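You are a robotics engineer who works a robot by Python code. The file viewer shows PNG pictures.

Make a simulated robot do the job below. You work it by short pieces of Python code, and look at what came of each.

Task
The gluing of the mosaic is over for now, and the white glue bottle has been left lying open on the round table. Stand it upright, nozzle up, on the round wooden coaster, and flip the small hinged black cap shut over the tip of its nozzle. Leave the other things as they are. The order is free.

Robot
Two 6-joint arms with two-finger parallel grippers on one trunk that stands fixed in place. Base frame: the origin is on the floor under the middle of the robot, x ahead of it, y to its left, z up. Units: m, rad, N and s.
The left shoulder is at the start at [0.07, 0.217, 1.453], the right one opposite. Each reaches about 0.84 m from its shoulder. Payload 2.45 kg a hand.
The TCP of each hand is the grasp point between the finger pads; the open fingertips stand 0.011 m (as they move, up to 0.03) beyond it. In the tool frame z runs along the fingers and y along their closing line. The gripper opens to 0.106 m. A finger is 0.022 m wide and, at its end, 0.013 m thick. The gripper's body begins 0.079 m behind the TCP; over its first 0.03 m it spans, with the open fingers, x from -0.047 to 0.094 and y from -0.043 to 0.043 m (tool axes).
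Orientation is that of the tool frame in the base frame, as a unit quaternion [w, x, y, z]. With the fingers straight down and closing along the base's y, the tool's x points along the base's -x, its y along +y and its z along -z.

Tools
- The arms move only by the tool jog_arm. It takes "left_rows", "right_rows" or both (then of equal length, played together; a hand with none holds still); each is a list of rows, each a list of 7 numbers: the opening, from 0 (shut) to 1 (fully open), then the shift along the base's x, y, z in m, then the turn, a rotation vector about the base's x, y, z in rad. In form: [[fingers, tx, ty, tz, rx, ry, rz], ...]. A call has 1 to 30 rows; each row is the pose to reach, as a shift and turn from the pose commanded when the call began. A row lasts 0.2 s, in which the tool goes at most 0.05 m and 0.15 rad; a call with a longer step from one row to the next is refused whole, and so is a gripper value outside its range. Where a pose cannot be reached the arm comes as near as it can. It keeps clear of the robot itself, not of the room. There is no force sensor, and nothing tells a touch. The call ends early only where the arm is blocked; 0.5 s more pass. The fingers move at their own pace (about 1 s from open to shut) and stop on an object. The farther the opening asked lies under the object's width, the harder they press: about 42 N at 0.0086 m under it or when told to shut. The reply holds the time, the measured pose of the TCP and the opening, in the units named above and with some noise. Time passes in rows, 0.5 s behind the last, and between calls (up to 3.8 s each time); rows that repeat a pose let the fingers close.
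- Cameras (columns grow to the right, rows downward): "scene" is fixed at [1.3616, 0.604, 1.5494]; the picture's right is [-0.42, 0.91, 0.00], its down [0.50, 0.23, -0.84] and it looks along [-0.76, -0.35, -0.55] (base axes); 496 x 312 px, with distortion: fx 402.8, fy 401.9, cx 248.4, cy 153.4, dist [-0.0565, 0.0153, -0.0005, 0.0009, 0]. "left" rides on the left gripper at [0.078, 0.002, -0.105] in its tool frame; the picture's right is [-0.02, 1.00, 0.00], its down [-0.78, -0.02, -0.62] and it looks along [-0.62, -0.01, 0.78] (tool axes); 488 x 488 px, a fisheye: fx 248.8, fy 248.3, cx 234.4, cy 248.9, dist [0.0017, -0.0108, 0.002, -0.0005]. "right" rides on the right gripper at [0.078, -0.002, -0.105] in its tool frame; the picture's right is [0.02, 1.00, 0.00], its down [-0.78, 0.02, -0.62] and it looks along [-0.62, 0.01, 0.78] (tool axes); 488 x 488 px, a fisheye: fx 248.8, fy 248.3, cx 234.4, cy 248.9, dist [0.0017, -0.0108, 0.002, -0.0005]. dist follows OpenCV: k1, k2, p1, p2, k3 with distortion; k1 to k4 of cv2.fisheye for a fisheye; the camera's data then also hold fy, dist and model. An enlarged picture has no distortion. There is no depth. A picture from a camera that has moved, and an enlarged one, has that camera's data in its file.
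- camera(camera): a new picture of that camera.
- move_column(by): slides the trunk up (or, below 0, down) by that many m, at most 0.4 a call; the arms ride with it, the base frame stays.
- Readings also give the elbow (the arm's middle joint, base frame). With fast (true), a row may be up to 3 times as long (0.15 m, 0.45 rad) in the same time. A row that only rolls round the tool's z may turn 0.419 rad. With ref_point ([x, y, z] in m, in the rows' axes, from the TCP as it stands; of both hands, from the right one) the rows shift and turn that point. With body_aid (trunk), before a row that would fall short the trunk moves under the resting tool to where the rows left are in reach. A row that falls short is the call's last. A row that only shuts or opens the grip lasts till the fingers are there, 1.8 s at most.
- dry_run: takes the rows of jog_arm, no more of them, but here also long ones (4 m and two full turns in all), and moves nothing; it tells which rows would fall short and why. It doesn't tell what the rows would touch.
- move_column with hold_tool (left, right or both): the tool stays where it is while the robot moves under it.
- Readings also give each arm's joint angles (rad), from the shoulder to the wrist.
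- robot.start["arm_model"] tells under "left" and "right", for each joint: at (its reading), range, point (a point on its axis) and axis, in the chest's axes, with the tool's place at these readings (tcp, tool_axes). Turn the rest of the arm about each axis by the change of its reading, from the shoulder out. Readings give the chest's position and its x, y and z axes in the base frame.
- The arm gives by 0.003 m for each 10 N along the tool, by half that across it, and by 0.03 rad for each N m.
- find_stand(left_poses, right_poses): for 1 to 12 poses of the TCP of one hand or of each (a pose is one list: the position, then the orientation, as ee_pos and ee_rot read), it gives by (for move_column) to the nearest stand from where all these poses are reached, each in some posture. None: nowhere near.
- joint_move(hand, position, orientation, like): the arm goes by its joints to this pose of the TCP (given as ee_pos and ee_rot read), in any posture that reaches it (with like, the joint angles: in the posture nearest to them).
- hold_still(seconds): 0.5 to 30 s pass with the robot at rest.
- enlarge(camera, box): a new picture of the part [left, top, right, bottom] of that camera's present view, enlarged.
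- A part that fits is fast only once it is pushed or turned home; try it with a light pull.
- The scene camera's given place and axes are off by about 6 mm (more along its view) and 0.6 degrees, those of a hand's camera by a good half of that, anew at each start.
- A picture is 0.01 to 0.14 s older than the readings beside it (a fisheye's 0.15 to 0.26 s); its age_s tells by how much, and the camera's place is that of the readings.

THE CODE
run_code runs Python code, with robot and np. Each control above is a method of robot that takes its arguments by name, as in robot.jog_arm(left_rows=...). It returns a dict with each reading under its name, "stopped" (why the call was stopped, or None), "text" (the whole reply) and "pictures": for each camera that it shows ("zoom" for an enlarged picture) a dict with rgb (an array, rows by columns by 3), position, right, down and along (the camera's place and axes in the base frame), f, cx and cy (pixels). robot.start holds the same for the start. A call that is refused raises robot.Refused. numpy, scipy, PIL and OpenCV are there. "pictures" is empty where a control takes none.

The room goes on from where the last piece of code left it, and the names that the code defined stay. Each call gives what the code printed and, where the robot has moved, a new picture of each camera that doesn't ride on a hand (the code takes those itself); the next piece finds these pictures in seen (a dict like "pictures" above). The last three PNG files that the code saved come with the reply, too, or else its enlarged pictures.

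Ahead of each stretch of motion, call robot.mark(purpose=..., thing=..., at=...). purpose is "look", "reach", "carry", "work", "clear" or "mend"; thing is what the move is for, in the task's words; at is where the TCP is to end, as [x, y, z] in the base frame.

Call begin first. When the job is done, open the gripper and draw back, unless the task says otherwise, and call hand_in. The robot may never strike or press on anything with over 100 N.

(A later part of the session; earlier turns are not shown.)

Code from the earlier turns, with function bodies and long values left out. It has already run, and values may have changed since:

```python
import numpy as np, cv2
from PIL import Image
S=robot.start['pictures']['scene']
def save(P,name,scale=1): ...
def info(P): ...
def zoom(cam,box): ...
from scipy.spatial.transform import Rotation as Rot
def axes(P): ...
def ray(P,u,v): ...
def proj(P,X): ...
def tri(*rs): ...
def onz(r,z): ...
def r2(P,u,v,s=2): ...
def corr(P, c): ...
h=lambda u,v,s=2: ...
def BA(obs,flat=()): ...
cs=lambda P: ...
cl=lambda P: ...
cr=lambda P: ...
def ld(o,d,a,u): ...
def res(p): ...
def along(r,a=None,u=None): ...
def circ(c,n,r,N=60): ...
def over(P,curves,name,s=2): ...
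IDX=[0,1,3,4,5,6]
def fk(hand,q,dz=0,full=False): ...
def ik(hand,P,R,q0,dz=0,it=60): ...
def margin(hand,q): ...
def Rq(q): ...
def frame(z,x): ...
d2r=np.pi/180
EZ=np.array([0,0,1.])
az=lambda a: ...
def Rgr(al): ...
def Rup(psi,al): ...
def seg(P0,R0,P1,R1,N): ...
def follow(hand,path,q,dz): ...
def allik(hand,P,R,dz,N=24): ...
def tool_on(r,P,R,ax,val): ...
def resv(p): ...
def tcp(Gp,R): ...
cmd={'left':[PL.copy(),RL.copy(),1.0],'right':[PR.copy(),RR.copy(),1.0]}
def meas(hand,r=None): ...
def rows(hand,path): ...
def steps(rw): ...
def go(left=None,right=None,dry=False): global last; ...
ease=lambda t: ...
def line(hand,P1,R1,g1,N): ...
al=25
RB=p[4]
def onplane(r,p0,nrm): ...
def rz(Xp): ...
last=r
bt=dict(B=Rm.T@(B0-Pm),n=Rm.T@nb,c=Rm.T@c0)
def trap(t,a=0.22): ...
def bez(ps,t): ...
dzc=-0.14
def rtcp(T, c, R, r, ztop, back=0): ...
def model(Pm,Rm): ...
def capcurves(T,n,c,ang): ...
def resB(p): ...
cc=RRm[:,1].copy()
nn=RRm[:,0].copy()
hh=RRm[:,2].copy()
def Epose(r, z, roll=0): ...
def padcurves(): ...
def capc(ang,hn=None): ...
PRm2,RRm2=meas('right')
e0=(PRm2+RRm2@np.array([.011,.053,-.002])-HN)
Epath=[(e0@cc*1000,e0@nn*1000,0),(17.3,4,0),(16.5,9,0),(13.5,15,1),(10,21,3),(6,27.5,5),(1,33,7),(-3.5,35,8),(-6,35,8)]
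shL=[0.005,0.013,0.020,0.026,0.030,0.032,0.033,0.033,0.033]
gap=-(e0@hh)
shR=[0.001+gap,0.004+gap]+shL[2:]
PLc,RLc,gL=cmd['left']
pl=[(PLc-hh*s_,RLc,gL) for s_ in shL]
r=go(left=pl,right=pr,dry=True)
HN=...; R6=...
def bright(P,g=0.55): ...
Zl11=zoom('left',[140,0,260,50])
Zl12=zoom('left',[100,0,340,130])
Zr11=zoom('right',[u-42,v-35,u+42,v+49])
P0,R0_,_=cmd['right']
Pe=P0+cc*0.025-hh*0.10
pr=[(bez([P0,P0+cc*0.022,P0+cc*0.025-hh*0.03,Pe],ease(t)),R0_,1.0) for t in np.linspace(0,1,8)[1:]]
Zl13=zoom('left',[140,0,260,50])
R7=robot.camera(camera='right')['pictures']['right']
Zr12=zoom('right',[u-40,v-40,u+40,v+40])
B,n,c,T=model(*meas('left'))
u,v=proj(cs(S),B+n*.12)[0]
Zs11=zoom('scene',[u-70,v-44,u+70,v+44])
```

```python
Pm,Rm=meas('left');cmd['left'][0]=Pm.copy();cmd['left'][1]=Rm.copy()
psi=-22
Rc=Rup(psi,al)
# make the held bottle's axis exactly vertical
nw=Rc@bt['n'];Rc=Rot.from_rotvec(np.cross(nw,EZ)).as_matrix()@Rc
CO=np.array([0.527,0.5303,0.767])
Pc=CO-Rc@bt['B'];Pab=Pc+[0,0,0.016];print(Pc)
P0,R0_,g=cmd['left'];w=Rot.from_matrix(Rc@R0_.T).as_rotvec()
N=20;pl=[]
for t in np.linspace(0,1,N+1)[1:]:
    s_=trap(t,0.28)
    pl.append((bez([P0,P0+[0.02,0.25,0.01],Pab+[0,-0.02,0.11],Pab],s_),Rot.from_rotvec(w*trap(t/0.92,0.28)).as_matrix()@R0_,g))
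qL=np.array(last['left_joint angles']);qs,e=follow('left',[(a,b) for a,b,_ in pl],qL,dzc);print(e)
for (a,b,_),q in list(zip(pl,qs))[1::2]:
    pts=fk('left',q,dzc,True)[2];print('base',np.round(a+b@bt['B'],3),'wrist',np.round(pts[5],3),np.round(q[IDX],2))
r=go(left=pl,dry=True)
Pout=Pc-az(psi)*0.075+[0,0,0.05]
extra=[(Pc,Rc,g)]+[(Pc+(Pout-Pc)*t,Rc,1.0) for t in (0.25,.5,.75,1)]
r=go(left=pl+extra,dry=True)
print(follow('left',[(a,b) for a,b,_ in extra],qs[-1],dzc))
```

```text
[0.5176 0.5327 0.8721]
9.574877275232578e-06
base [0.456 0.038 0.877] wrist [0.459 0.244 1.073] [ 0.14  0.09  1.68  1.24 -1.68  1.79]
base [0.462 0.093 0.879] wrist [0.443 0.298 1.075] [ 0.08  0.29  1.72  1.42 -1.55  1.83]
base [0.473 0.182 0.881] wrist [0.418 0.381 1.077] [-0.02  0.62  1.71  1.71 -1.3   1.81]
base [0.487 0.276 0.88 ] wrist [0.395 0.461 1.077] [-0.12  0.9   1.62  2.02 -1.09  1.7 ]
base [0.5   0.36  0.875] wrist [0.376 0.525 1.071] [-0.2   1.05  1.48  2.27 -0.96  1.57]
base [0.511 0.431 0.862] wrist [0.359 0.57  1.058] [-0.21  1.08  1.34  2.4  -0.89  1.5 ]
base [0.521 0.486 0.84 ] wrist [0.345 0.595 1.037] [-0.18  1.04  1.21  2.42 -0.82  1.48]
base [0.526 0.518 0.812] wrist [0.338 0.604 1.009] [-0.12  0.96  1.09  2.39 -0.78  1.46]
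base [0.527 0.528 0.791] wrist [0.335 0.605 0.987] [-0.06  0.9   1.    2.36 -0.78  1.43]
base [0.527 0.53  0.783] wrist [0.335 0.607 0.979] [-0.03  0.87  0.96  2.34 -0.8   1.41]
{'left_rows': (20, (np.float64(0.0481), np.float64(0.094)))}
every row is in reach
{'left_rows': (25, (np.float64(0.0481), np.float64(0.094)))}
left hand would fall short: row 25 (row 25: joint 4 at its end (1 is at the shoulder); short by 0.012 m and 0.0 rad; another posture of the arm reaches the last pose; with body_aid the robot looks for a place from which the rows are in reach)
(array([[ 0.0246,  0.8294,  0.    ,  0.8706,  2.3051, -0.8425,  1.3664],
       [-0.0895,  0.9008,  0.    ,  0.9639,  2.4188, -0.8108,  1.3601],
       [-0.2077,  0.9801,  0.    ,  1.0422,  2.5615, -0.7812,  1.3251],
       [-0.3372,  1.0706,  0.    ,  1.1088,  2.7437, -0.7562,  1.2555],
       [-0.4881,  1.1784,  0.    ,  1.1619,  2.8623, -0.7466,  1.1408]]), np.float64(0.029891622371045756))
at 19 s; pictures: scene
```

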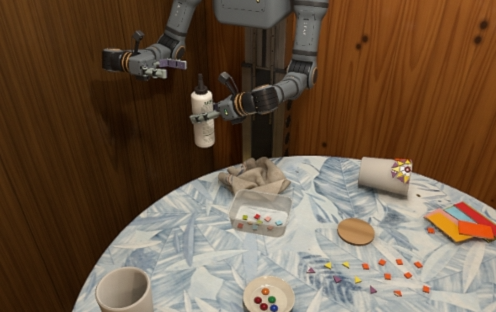

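```python
def retreat(P0,R0,back=0.085,up=0.06,dy=-10,dp=8,N=7):
    R1=Rot.from_rotvec(EZ*dy*d2r).as_matrix()@Rot.from_rotvec(-R0[:,1]*dp*d2r).as_matrix()@R0
    w=Rot.from_matrix(R1@R0.T).as_rotvec();P1=P0-az(psi)*back+EZ*up
    return [(P0+(P1-P0)*ease(t),Rot.from_rotvec(w*ease(t)).as_matrix()@R0,1.0) for t in np.linspace(0,1,N+1)[1:]]
rt=retreat(Pc,Rc);print(rt[-1][1][:,2],Rc[:,2])
q,e=follow('left',[(a,b) for a,b,_ in rt],qs[-1],dzc);print(q,e,[fk('left',x,dzc,True)[2][5] for x in q[::2]])
r=go(left=pl+[(Pc,Rc,g)]+rt,dry=True)
if 'every row is in reach' in r['text']:
    robot.mark(purpose='carry',thing='white glue bottle',at=Pc.tolist())
    go(left=pl);print([l for l in last['text'].split('\n') if 'short' in l or 'block' in l])
    B,n,c,T=model(*meas('left'));print(B,n)
    cur=[circ(B,n,RB),circ(B+n*.165,n,RB),circ(CO,EZ,.0505),circ(CO,EZ,RB)]
    L8=robot.camera(camera='left')['pictures']['left'];over(cl(L8),cur,'a.png')
    u,v=proj(cs(S),B+n*.11)[0]
    Zs12=zoom('scene',[u-75,v-47,u+75,v+47]);over(cs(Zs12),cur,'b.png')
    u,v=proj(cs(S),CO+EZ*0.015)[0]
    Zs13=zoom('scene',[u-40,v-25,u+40,v+25]);over(cs(Zs13),cur,'c.png')
```

```text
[ 0.713  -0.4452 -0.5416] [ 0.8418 -0.3399 -0.4194]
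[[ 0.0056  0.8461  0.      0.8884  2.3128 -0.845   1.3745]
 [-0.0475  0.8945  0.      0.9339  2.3396 -0.8528  1.3916]
 [-0.1253  0.9681  0.      0.9892  2.3926 -0.8655  1.4026]
 [-0.2177  1.0563  0.      1.0388  2.4738 -0.8803  1.3951]
 [-0.3125  1.1443  0.      1.0748  2.5726 -0.8934  1.3682]
 [-0.3897  1.2128  0.      1.0954  2.6615 -0.9021  1.335 ]
 [-0.421   1.2395  0.      1.102   2.6992 -0.9051  1.3192]] 2.9033801835268674e-06 [array([0.3323, 0.6094, 0.9675]), array([0.3143, 0.6286, 0.9971]), array([0.2932, 0.6514, 1.0336]), array([0.2841, 0.6612, 1.0497])]
{'left_rows': (28, (np.float64(0.0481), np.float64(0.094)))}
every row is in reach
{'left_rows': (20, (np.float64(0.0481), np.float64(0.094)))}
left pos [0.5176 0.5326 0.8868] err [-0.     -0.0001 -0.0013] rot err [-0.0043  0.0008  0.0017] open 0.06 q [-0.051, 0.878, 0.0, 0.97, 2.358, -0.796, 1.403]
stopped None t 24.3 chest [0.0036, 0.0021, 1.3153]
[]
[0.5269 0.5297 0.7817] [0.0008 0.0043 1.    ]
at 24 s; pictures: scene, a.png, b.png, c.png
```

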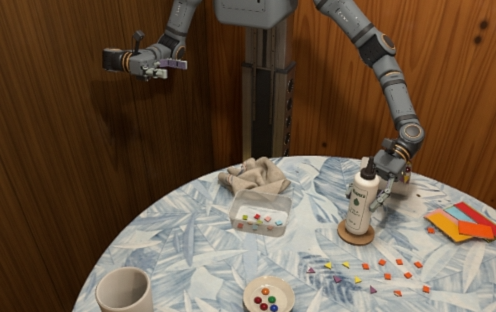

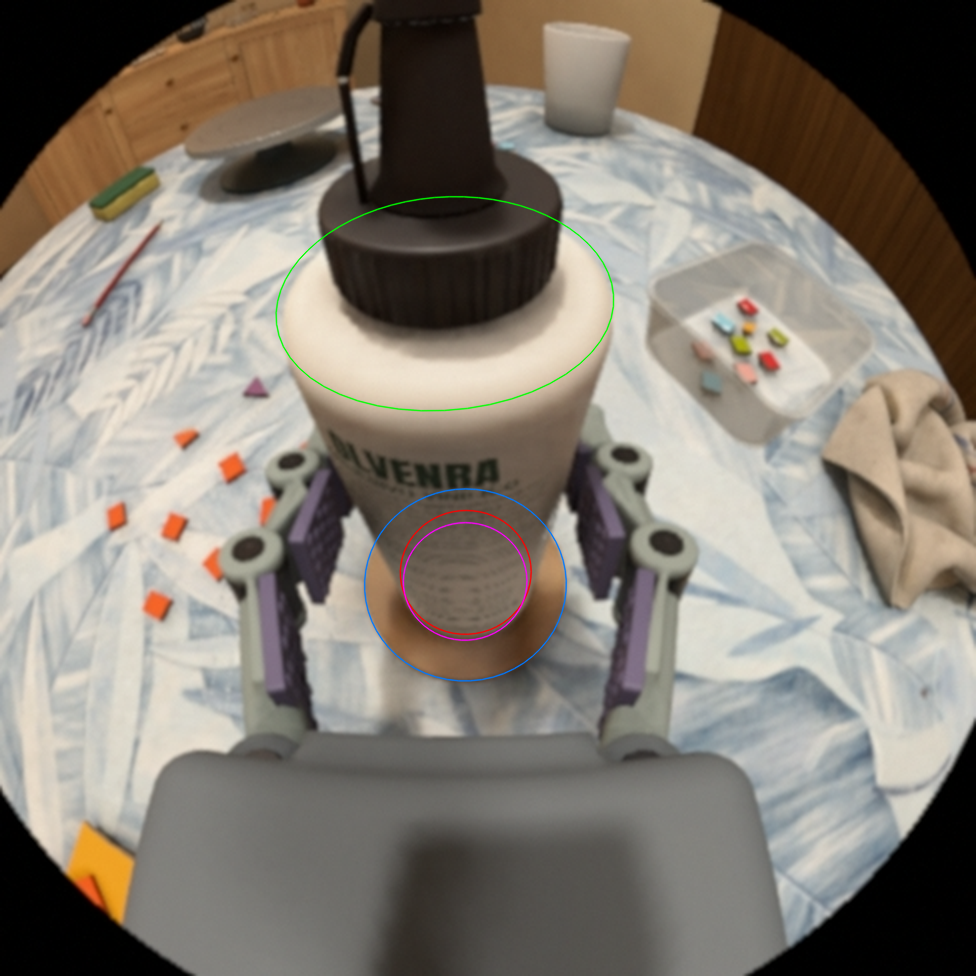

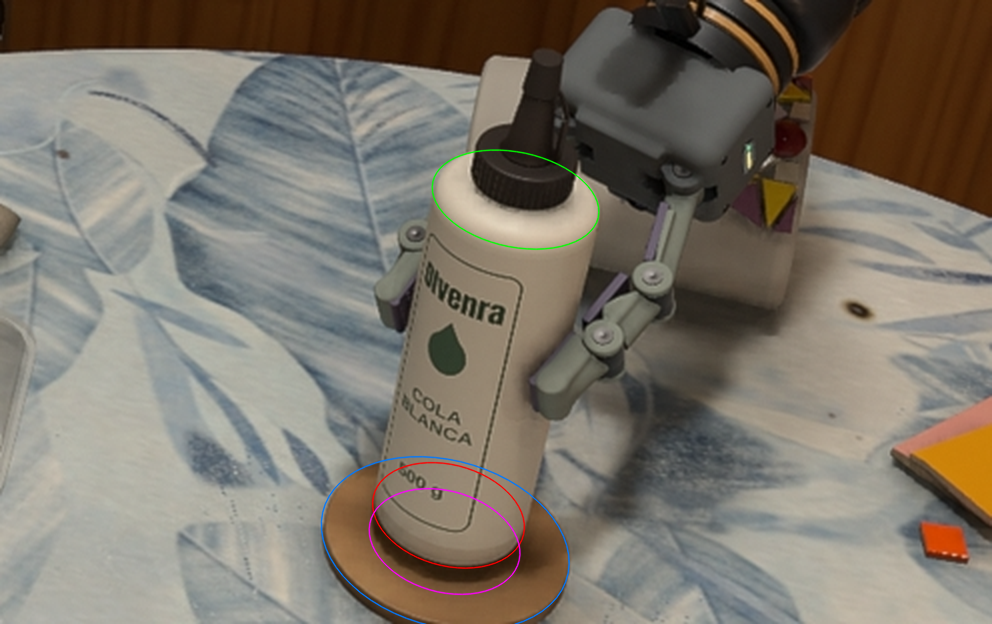

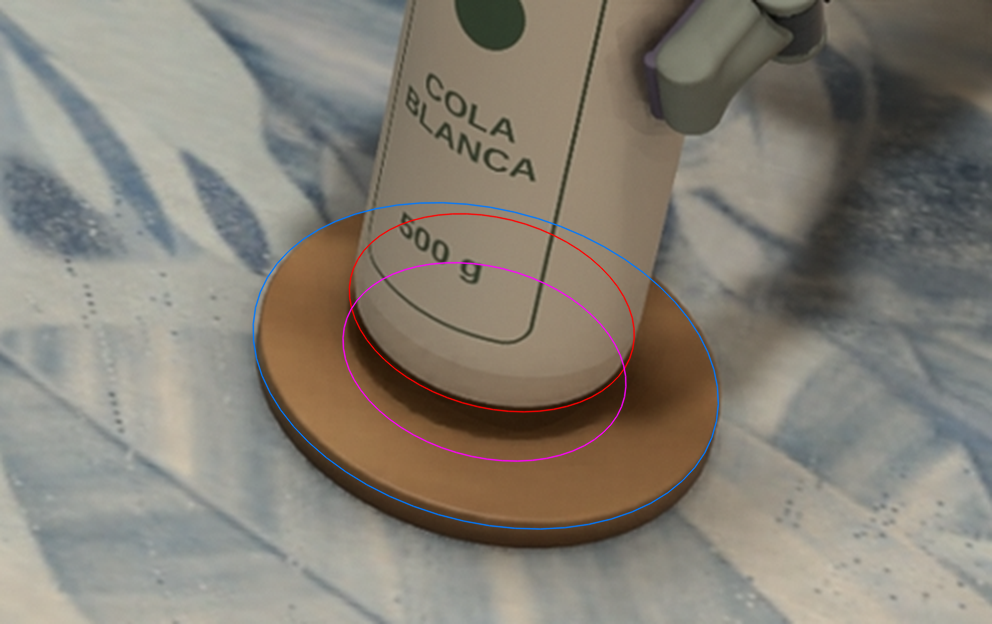

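```python
Pm,Rm=meas('left');cmd['left'][0]=Pm.copy();cmd['left'][1]=Rm.copy()
Pd=Pc+[0,0,0.0008]
robot.mark(purpose='carry',thing='white glue bottle',at=Pd.tolist())
go(left=line('left',Pd,Rc,g,5))
B,n,c,T=model(*meas('left'));print(B,n)
cur=[circ(B,n,RB),circ(CO,EZ,.0505)]
Zs14=zoom('scene',[u-40,v-25,u+40,v+25]);save(bright(Zs14,.75),'a.png',2)
Zl14=zoom('left',[180,265,290,355]);save(Zl14,'b.png',2)
L9=robot.camera(camera='left')['pictures']['left'];save(L9,'c.png',2)
```

```text
{'left_rows': (5, (np.float64(0.0043), np.float64(0.001)))}
left pos [0.5179 0.5334 0.8754] err [0.0003 0.0007 0.0025] rot err [ 0.0055 -0.0011  0.0009] open 0.06 q [-0.007, 0.845, 0.0, 0.906, 2.332, -0.822, 1.365]
stopped None t 25.5 chest [0.0019, -0.0005, 1.3148]
[0.5274 0.5315 0.7703] [-0.0011 -0.0055  1.    ]
at 26 s; pictures: scene, a.png, b.png, c.png
```

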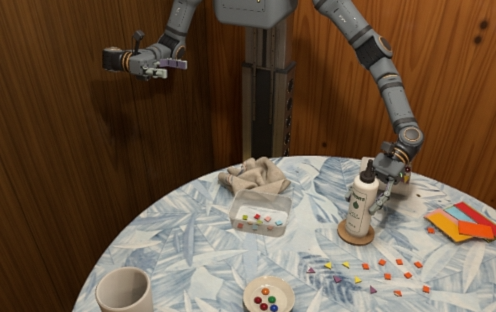

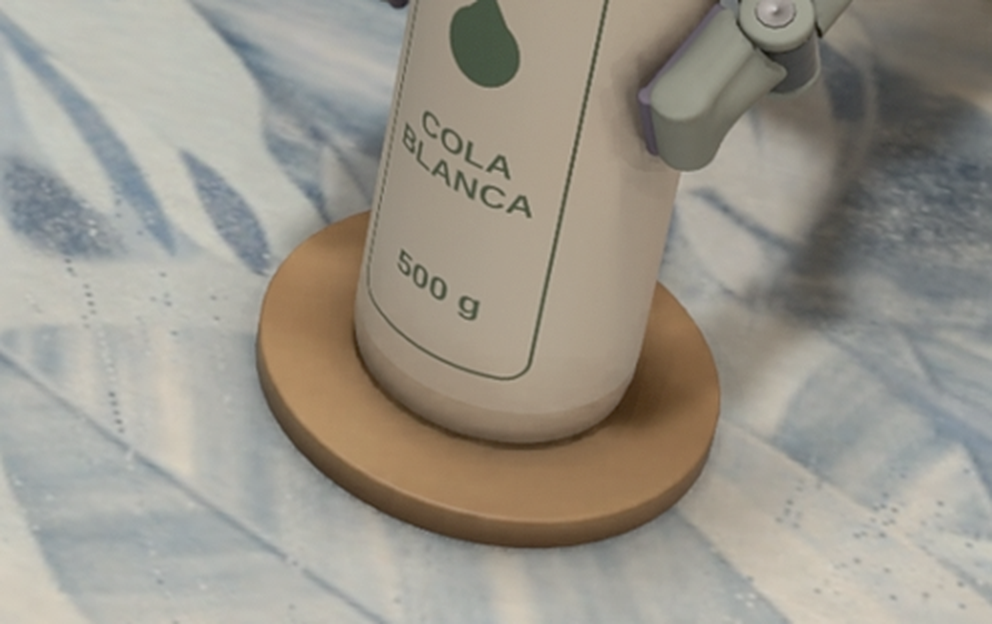

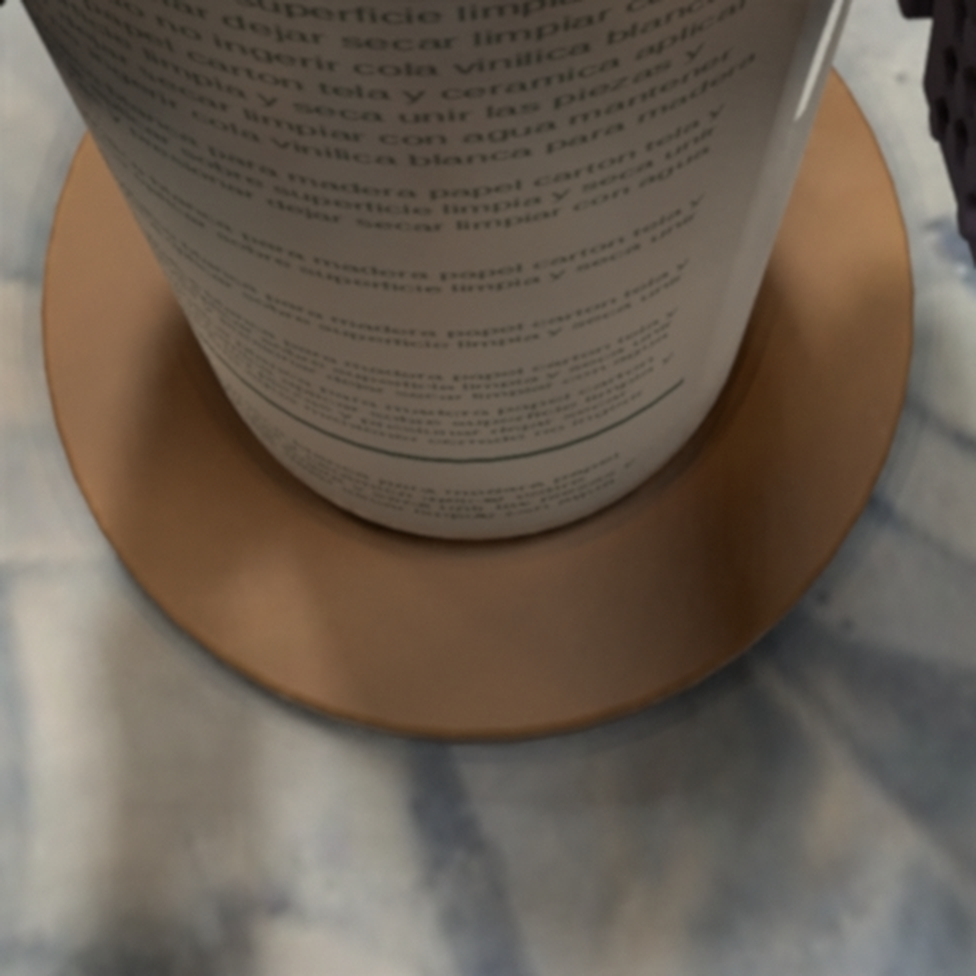

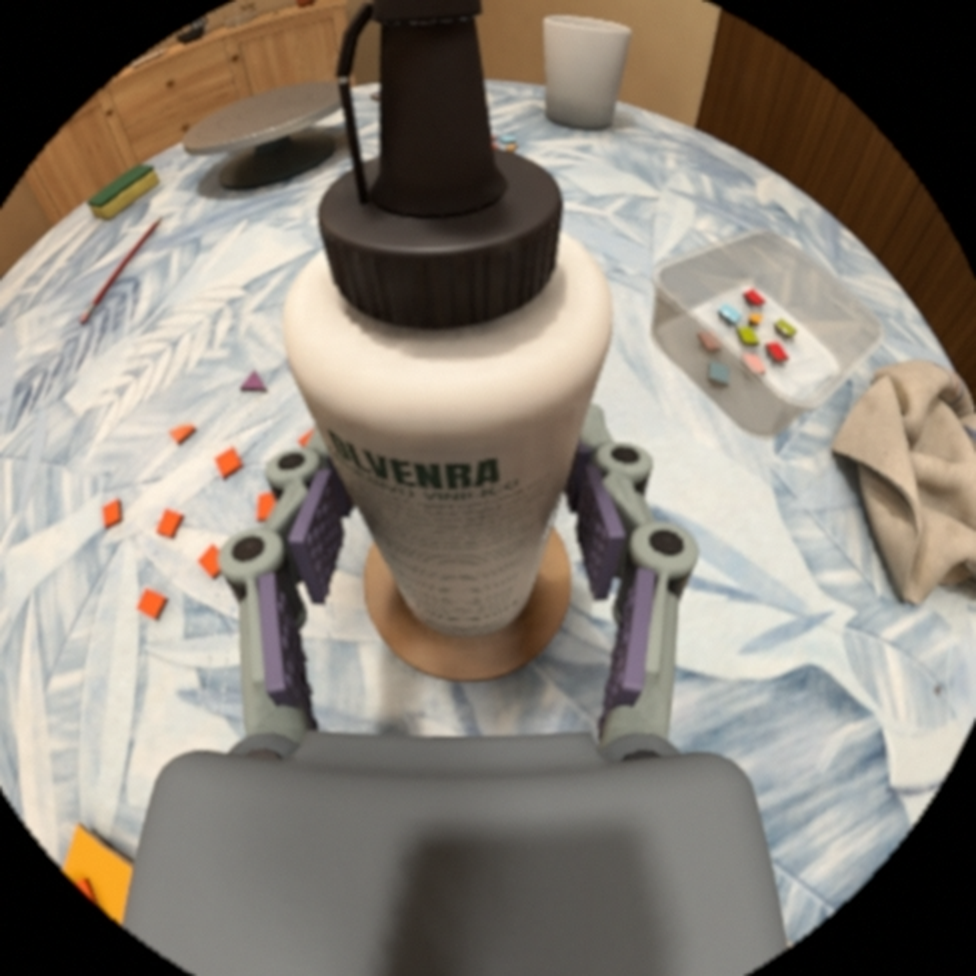

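```python
P0,R0_,_=cmd['left']
rt=[(P0,R0_,1.0)]+retreat(P0,R0_,back=0.105,up=0.08,dy=-15,dp=12,N=8)
q,e=follow('left',[(a,b) for a,b,_ in rt],np.array(last['left_joint angles']),dzc);print(q[-1],e,fk('left',q[-1],dzc,True)[2][[3,5]])
r=go(left=rt,dry=True)
if 'every row is in reach' not in r['text']:
    rt=[(P0,R0_,1.0)]+retreat(P0,R0_);r=go(left=rt,dry=True)
if 'every row is in reach' in r['text']:
    robot.mark(purpose='clear',thing='white glue bottle',at=rt[-1][0].tolist())
    go(left=rt);print([l for l in last['text'].split('\n') if 'short' in l or 'block' in l])
    L10=robot.camera(camera='left')['pictures']['left'];save(L10,'a.png',2)
    u,v=proj(cs(S),CO+EZ*.11)[0]
    Zs15=zoom('scene',[u-85,v-53,u+85,v+53]);over(cs(Zs15),[circ(CO,EZ,RB),circ(CO+EZ*.168,EZ,RB),circ(CO+EZ*.232,EZ,.0055)],'b.png')
    u,v=proj(cl(L10),CO+EZ*.21)[0];print(u,v)
    Zl15=zoom('left',[max(u-40,0),max(v-40,0),u+40,v+40]);save(bright(Zl15,.7),'c.png',2)
```

```text
[-0.6361  1.443   0.      1.123   2.8623 -0.9481  1.208 ] 0.020802815051020357 [[0.0705 0.5123 1.2651]
 [0.2814 0.6772 1.0831]]
{'left_rows': (9, (np.float64(0.0253), np.float64(0.064)))}
left hand would fall short: row 9 (row 9: joint 4 at its end (1 is at the shoulder); short by 0.007 m and 0.017 rad; another posture of the arm reaches the last pose; with body_aid the robot looks for a place from which the rows are in reach)
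{'left_rows': (8, (np.float64(0.0232), np.float64(0.05)))}
every row is in reach
{'left_rows': (8, (np.float64(0.0232), np.float64(0.05)))}
left pos [0.4395 0.5648 0.9326] err [ 0.0007  0.0002 -0.0003] rot err [ 0.0065 -0.0014 -0.0007] open 0.1059 q [-0.471, 1.269, 0.0, 1.127, 2.765, -0.88, 1.283]
stopped None t 28.3 chest [0.0021, 0.0012, 1.3157]
[]
194.14885355129638 72.30519967492802
at 28 s; pictures: scene, a.png, b.png, c.png
```

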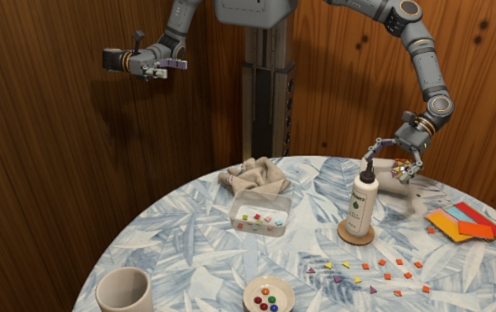

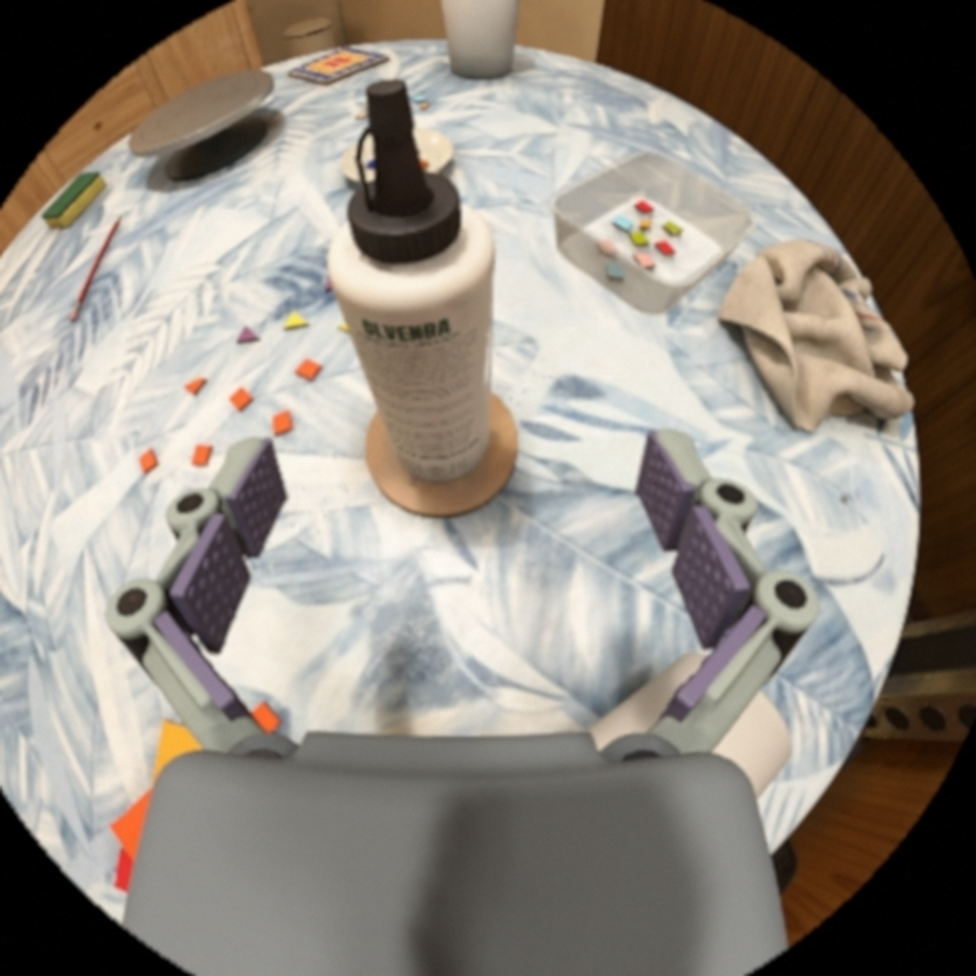

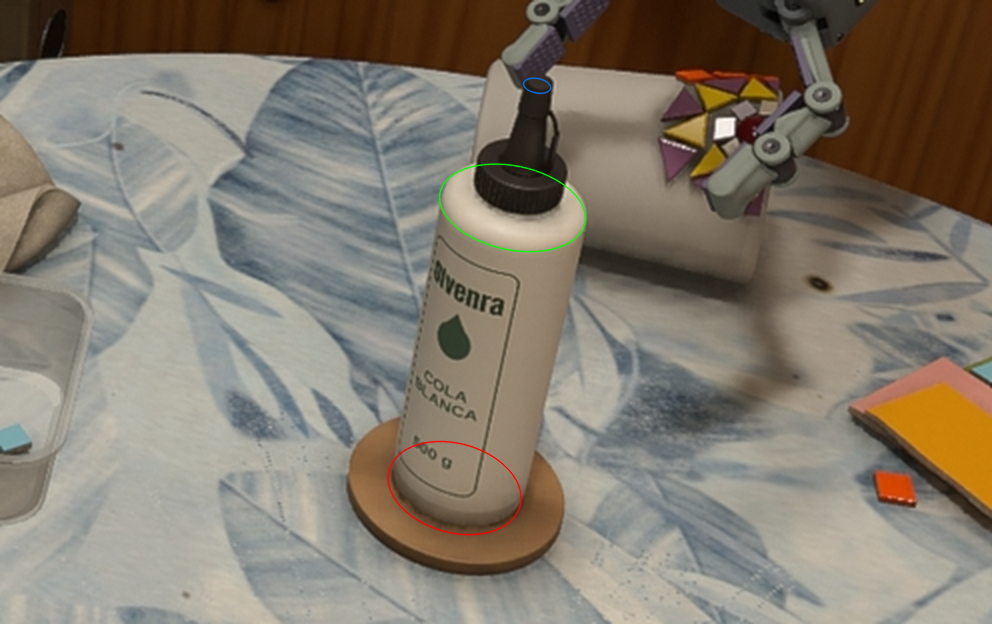

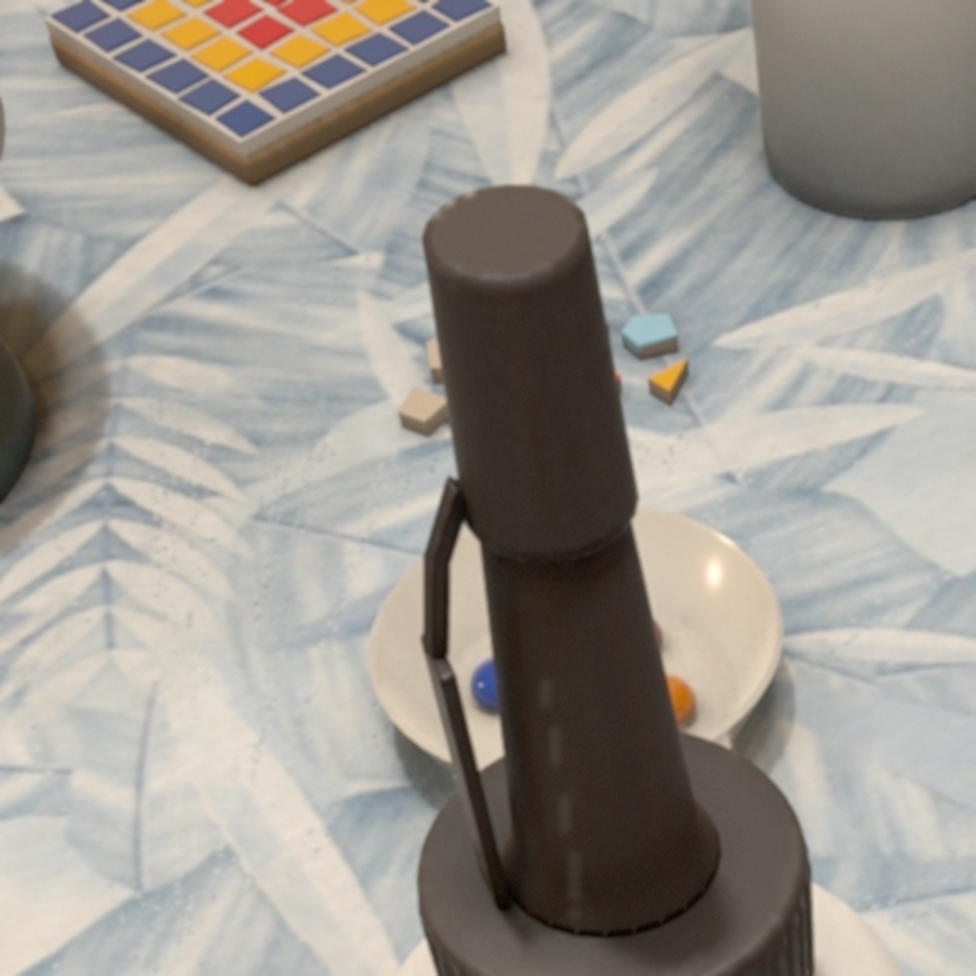

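```python
S1=robot.camera(camera='scene')['pictures']['scene']
a=S['rgb'].astype(float);b=S1['rgb'].astype(float)
d=np.clip(np.abs(a-b*(a.mean()/b.mean()))*4,0,255)
Image.fromarray(np.vstack([a[140:],b[140:],d[140:]]).astype(np.uint8)).resize((992,1032),Image.LANCZOS).save('a.png')
```

```text
at 28 s; pictures: a.png
```

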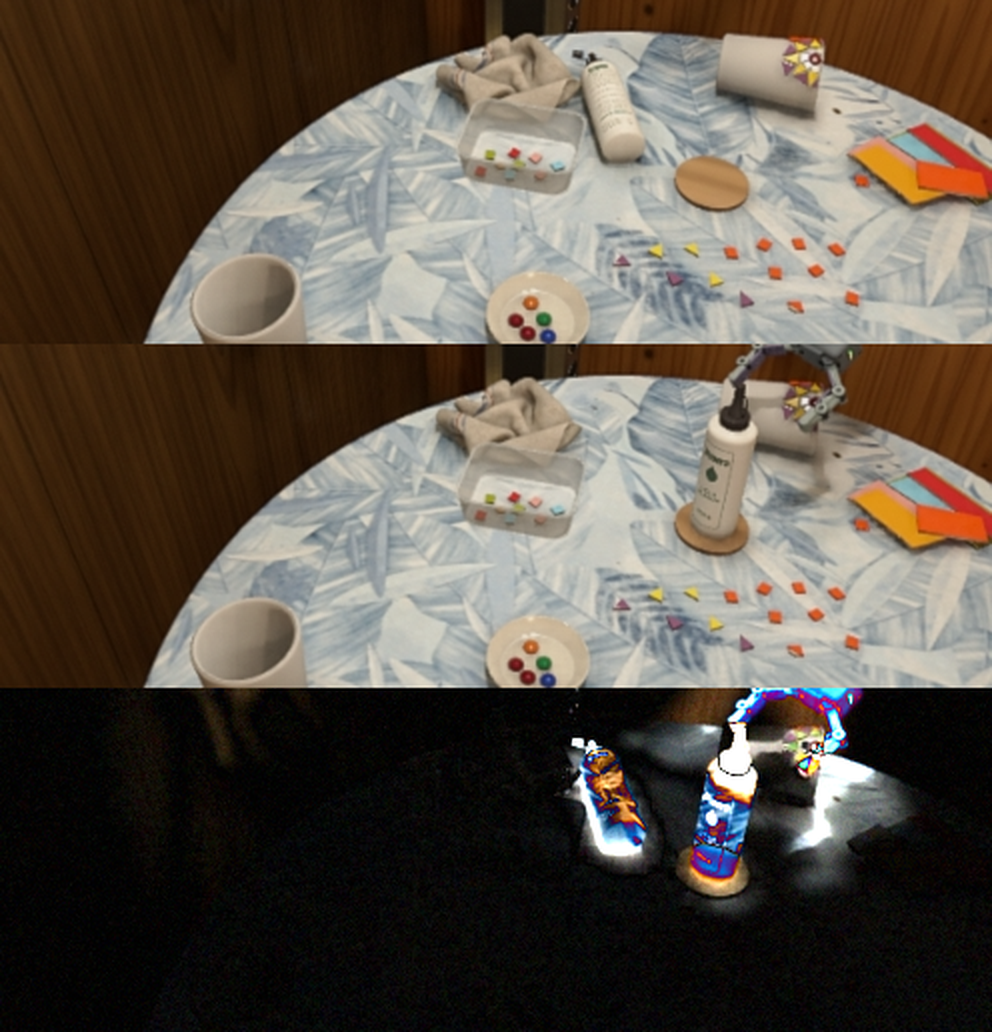

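Request:
hand_in()

```text
Handed in.
```

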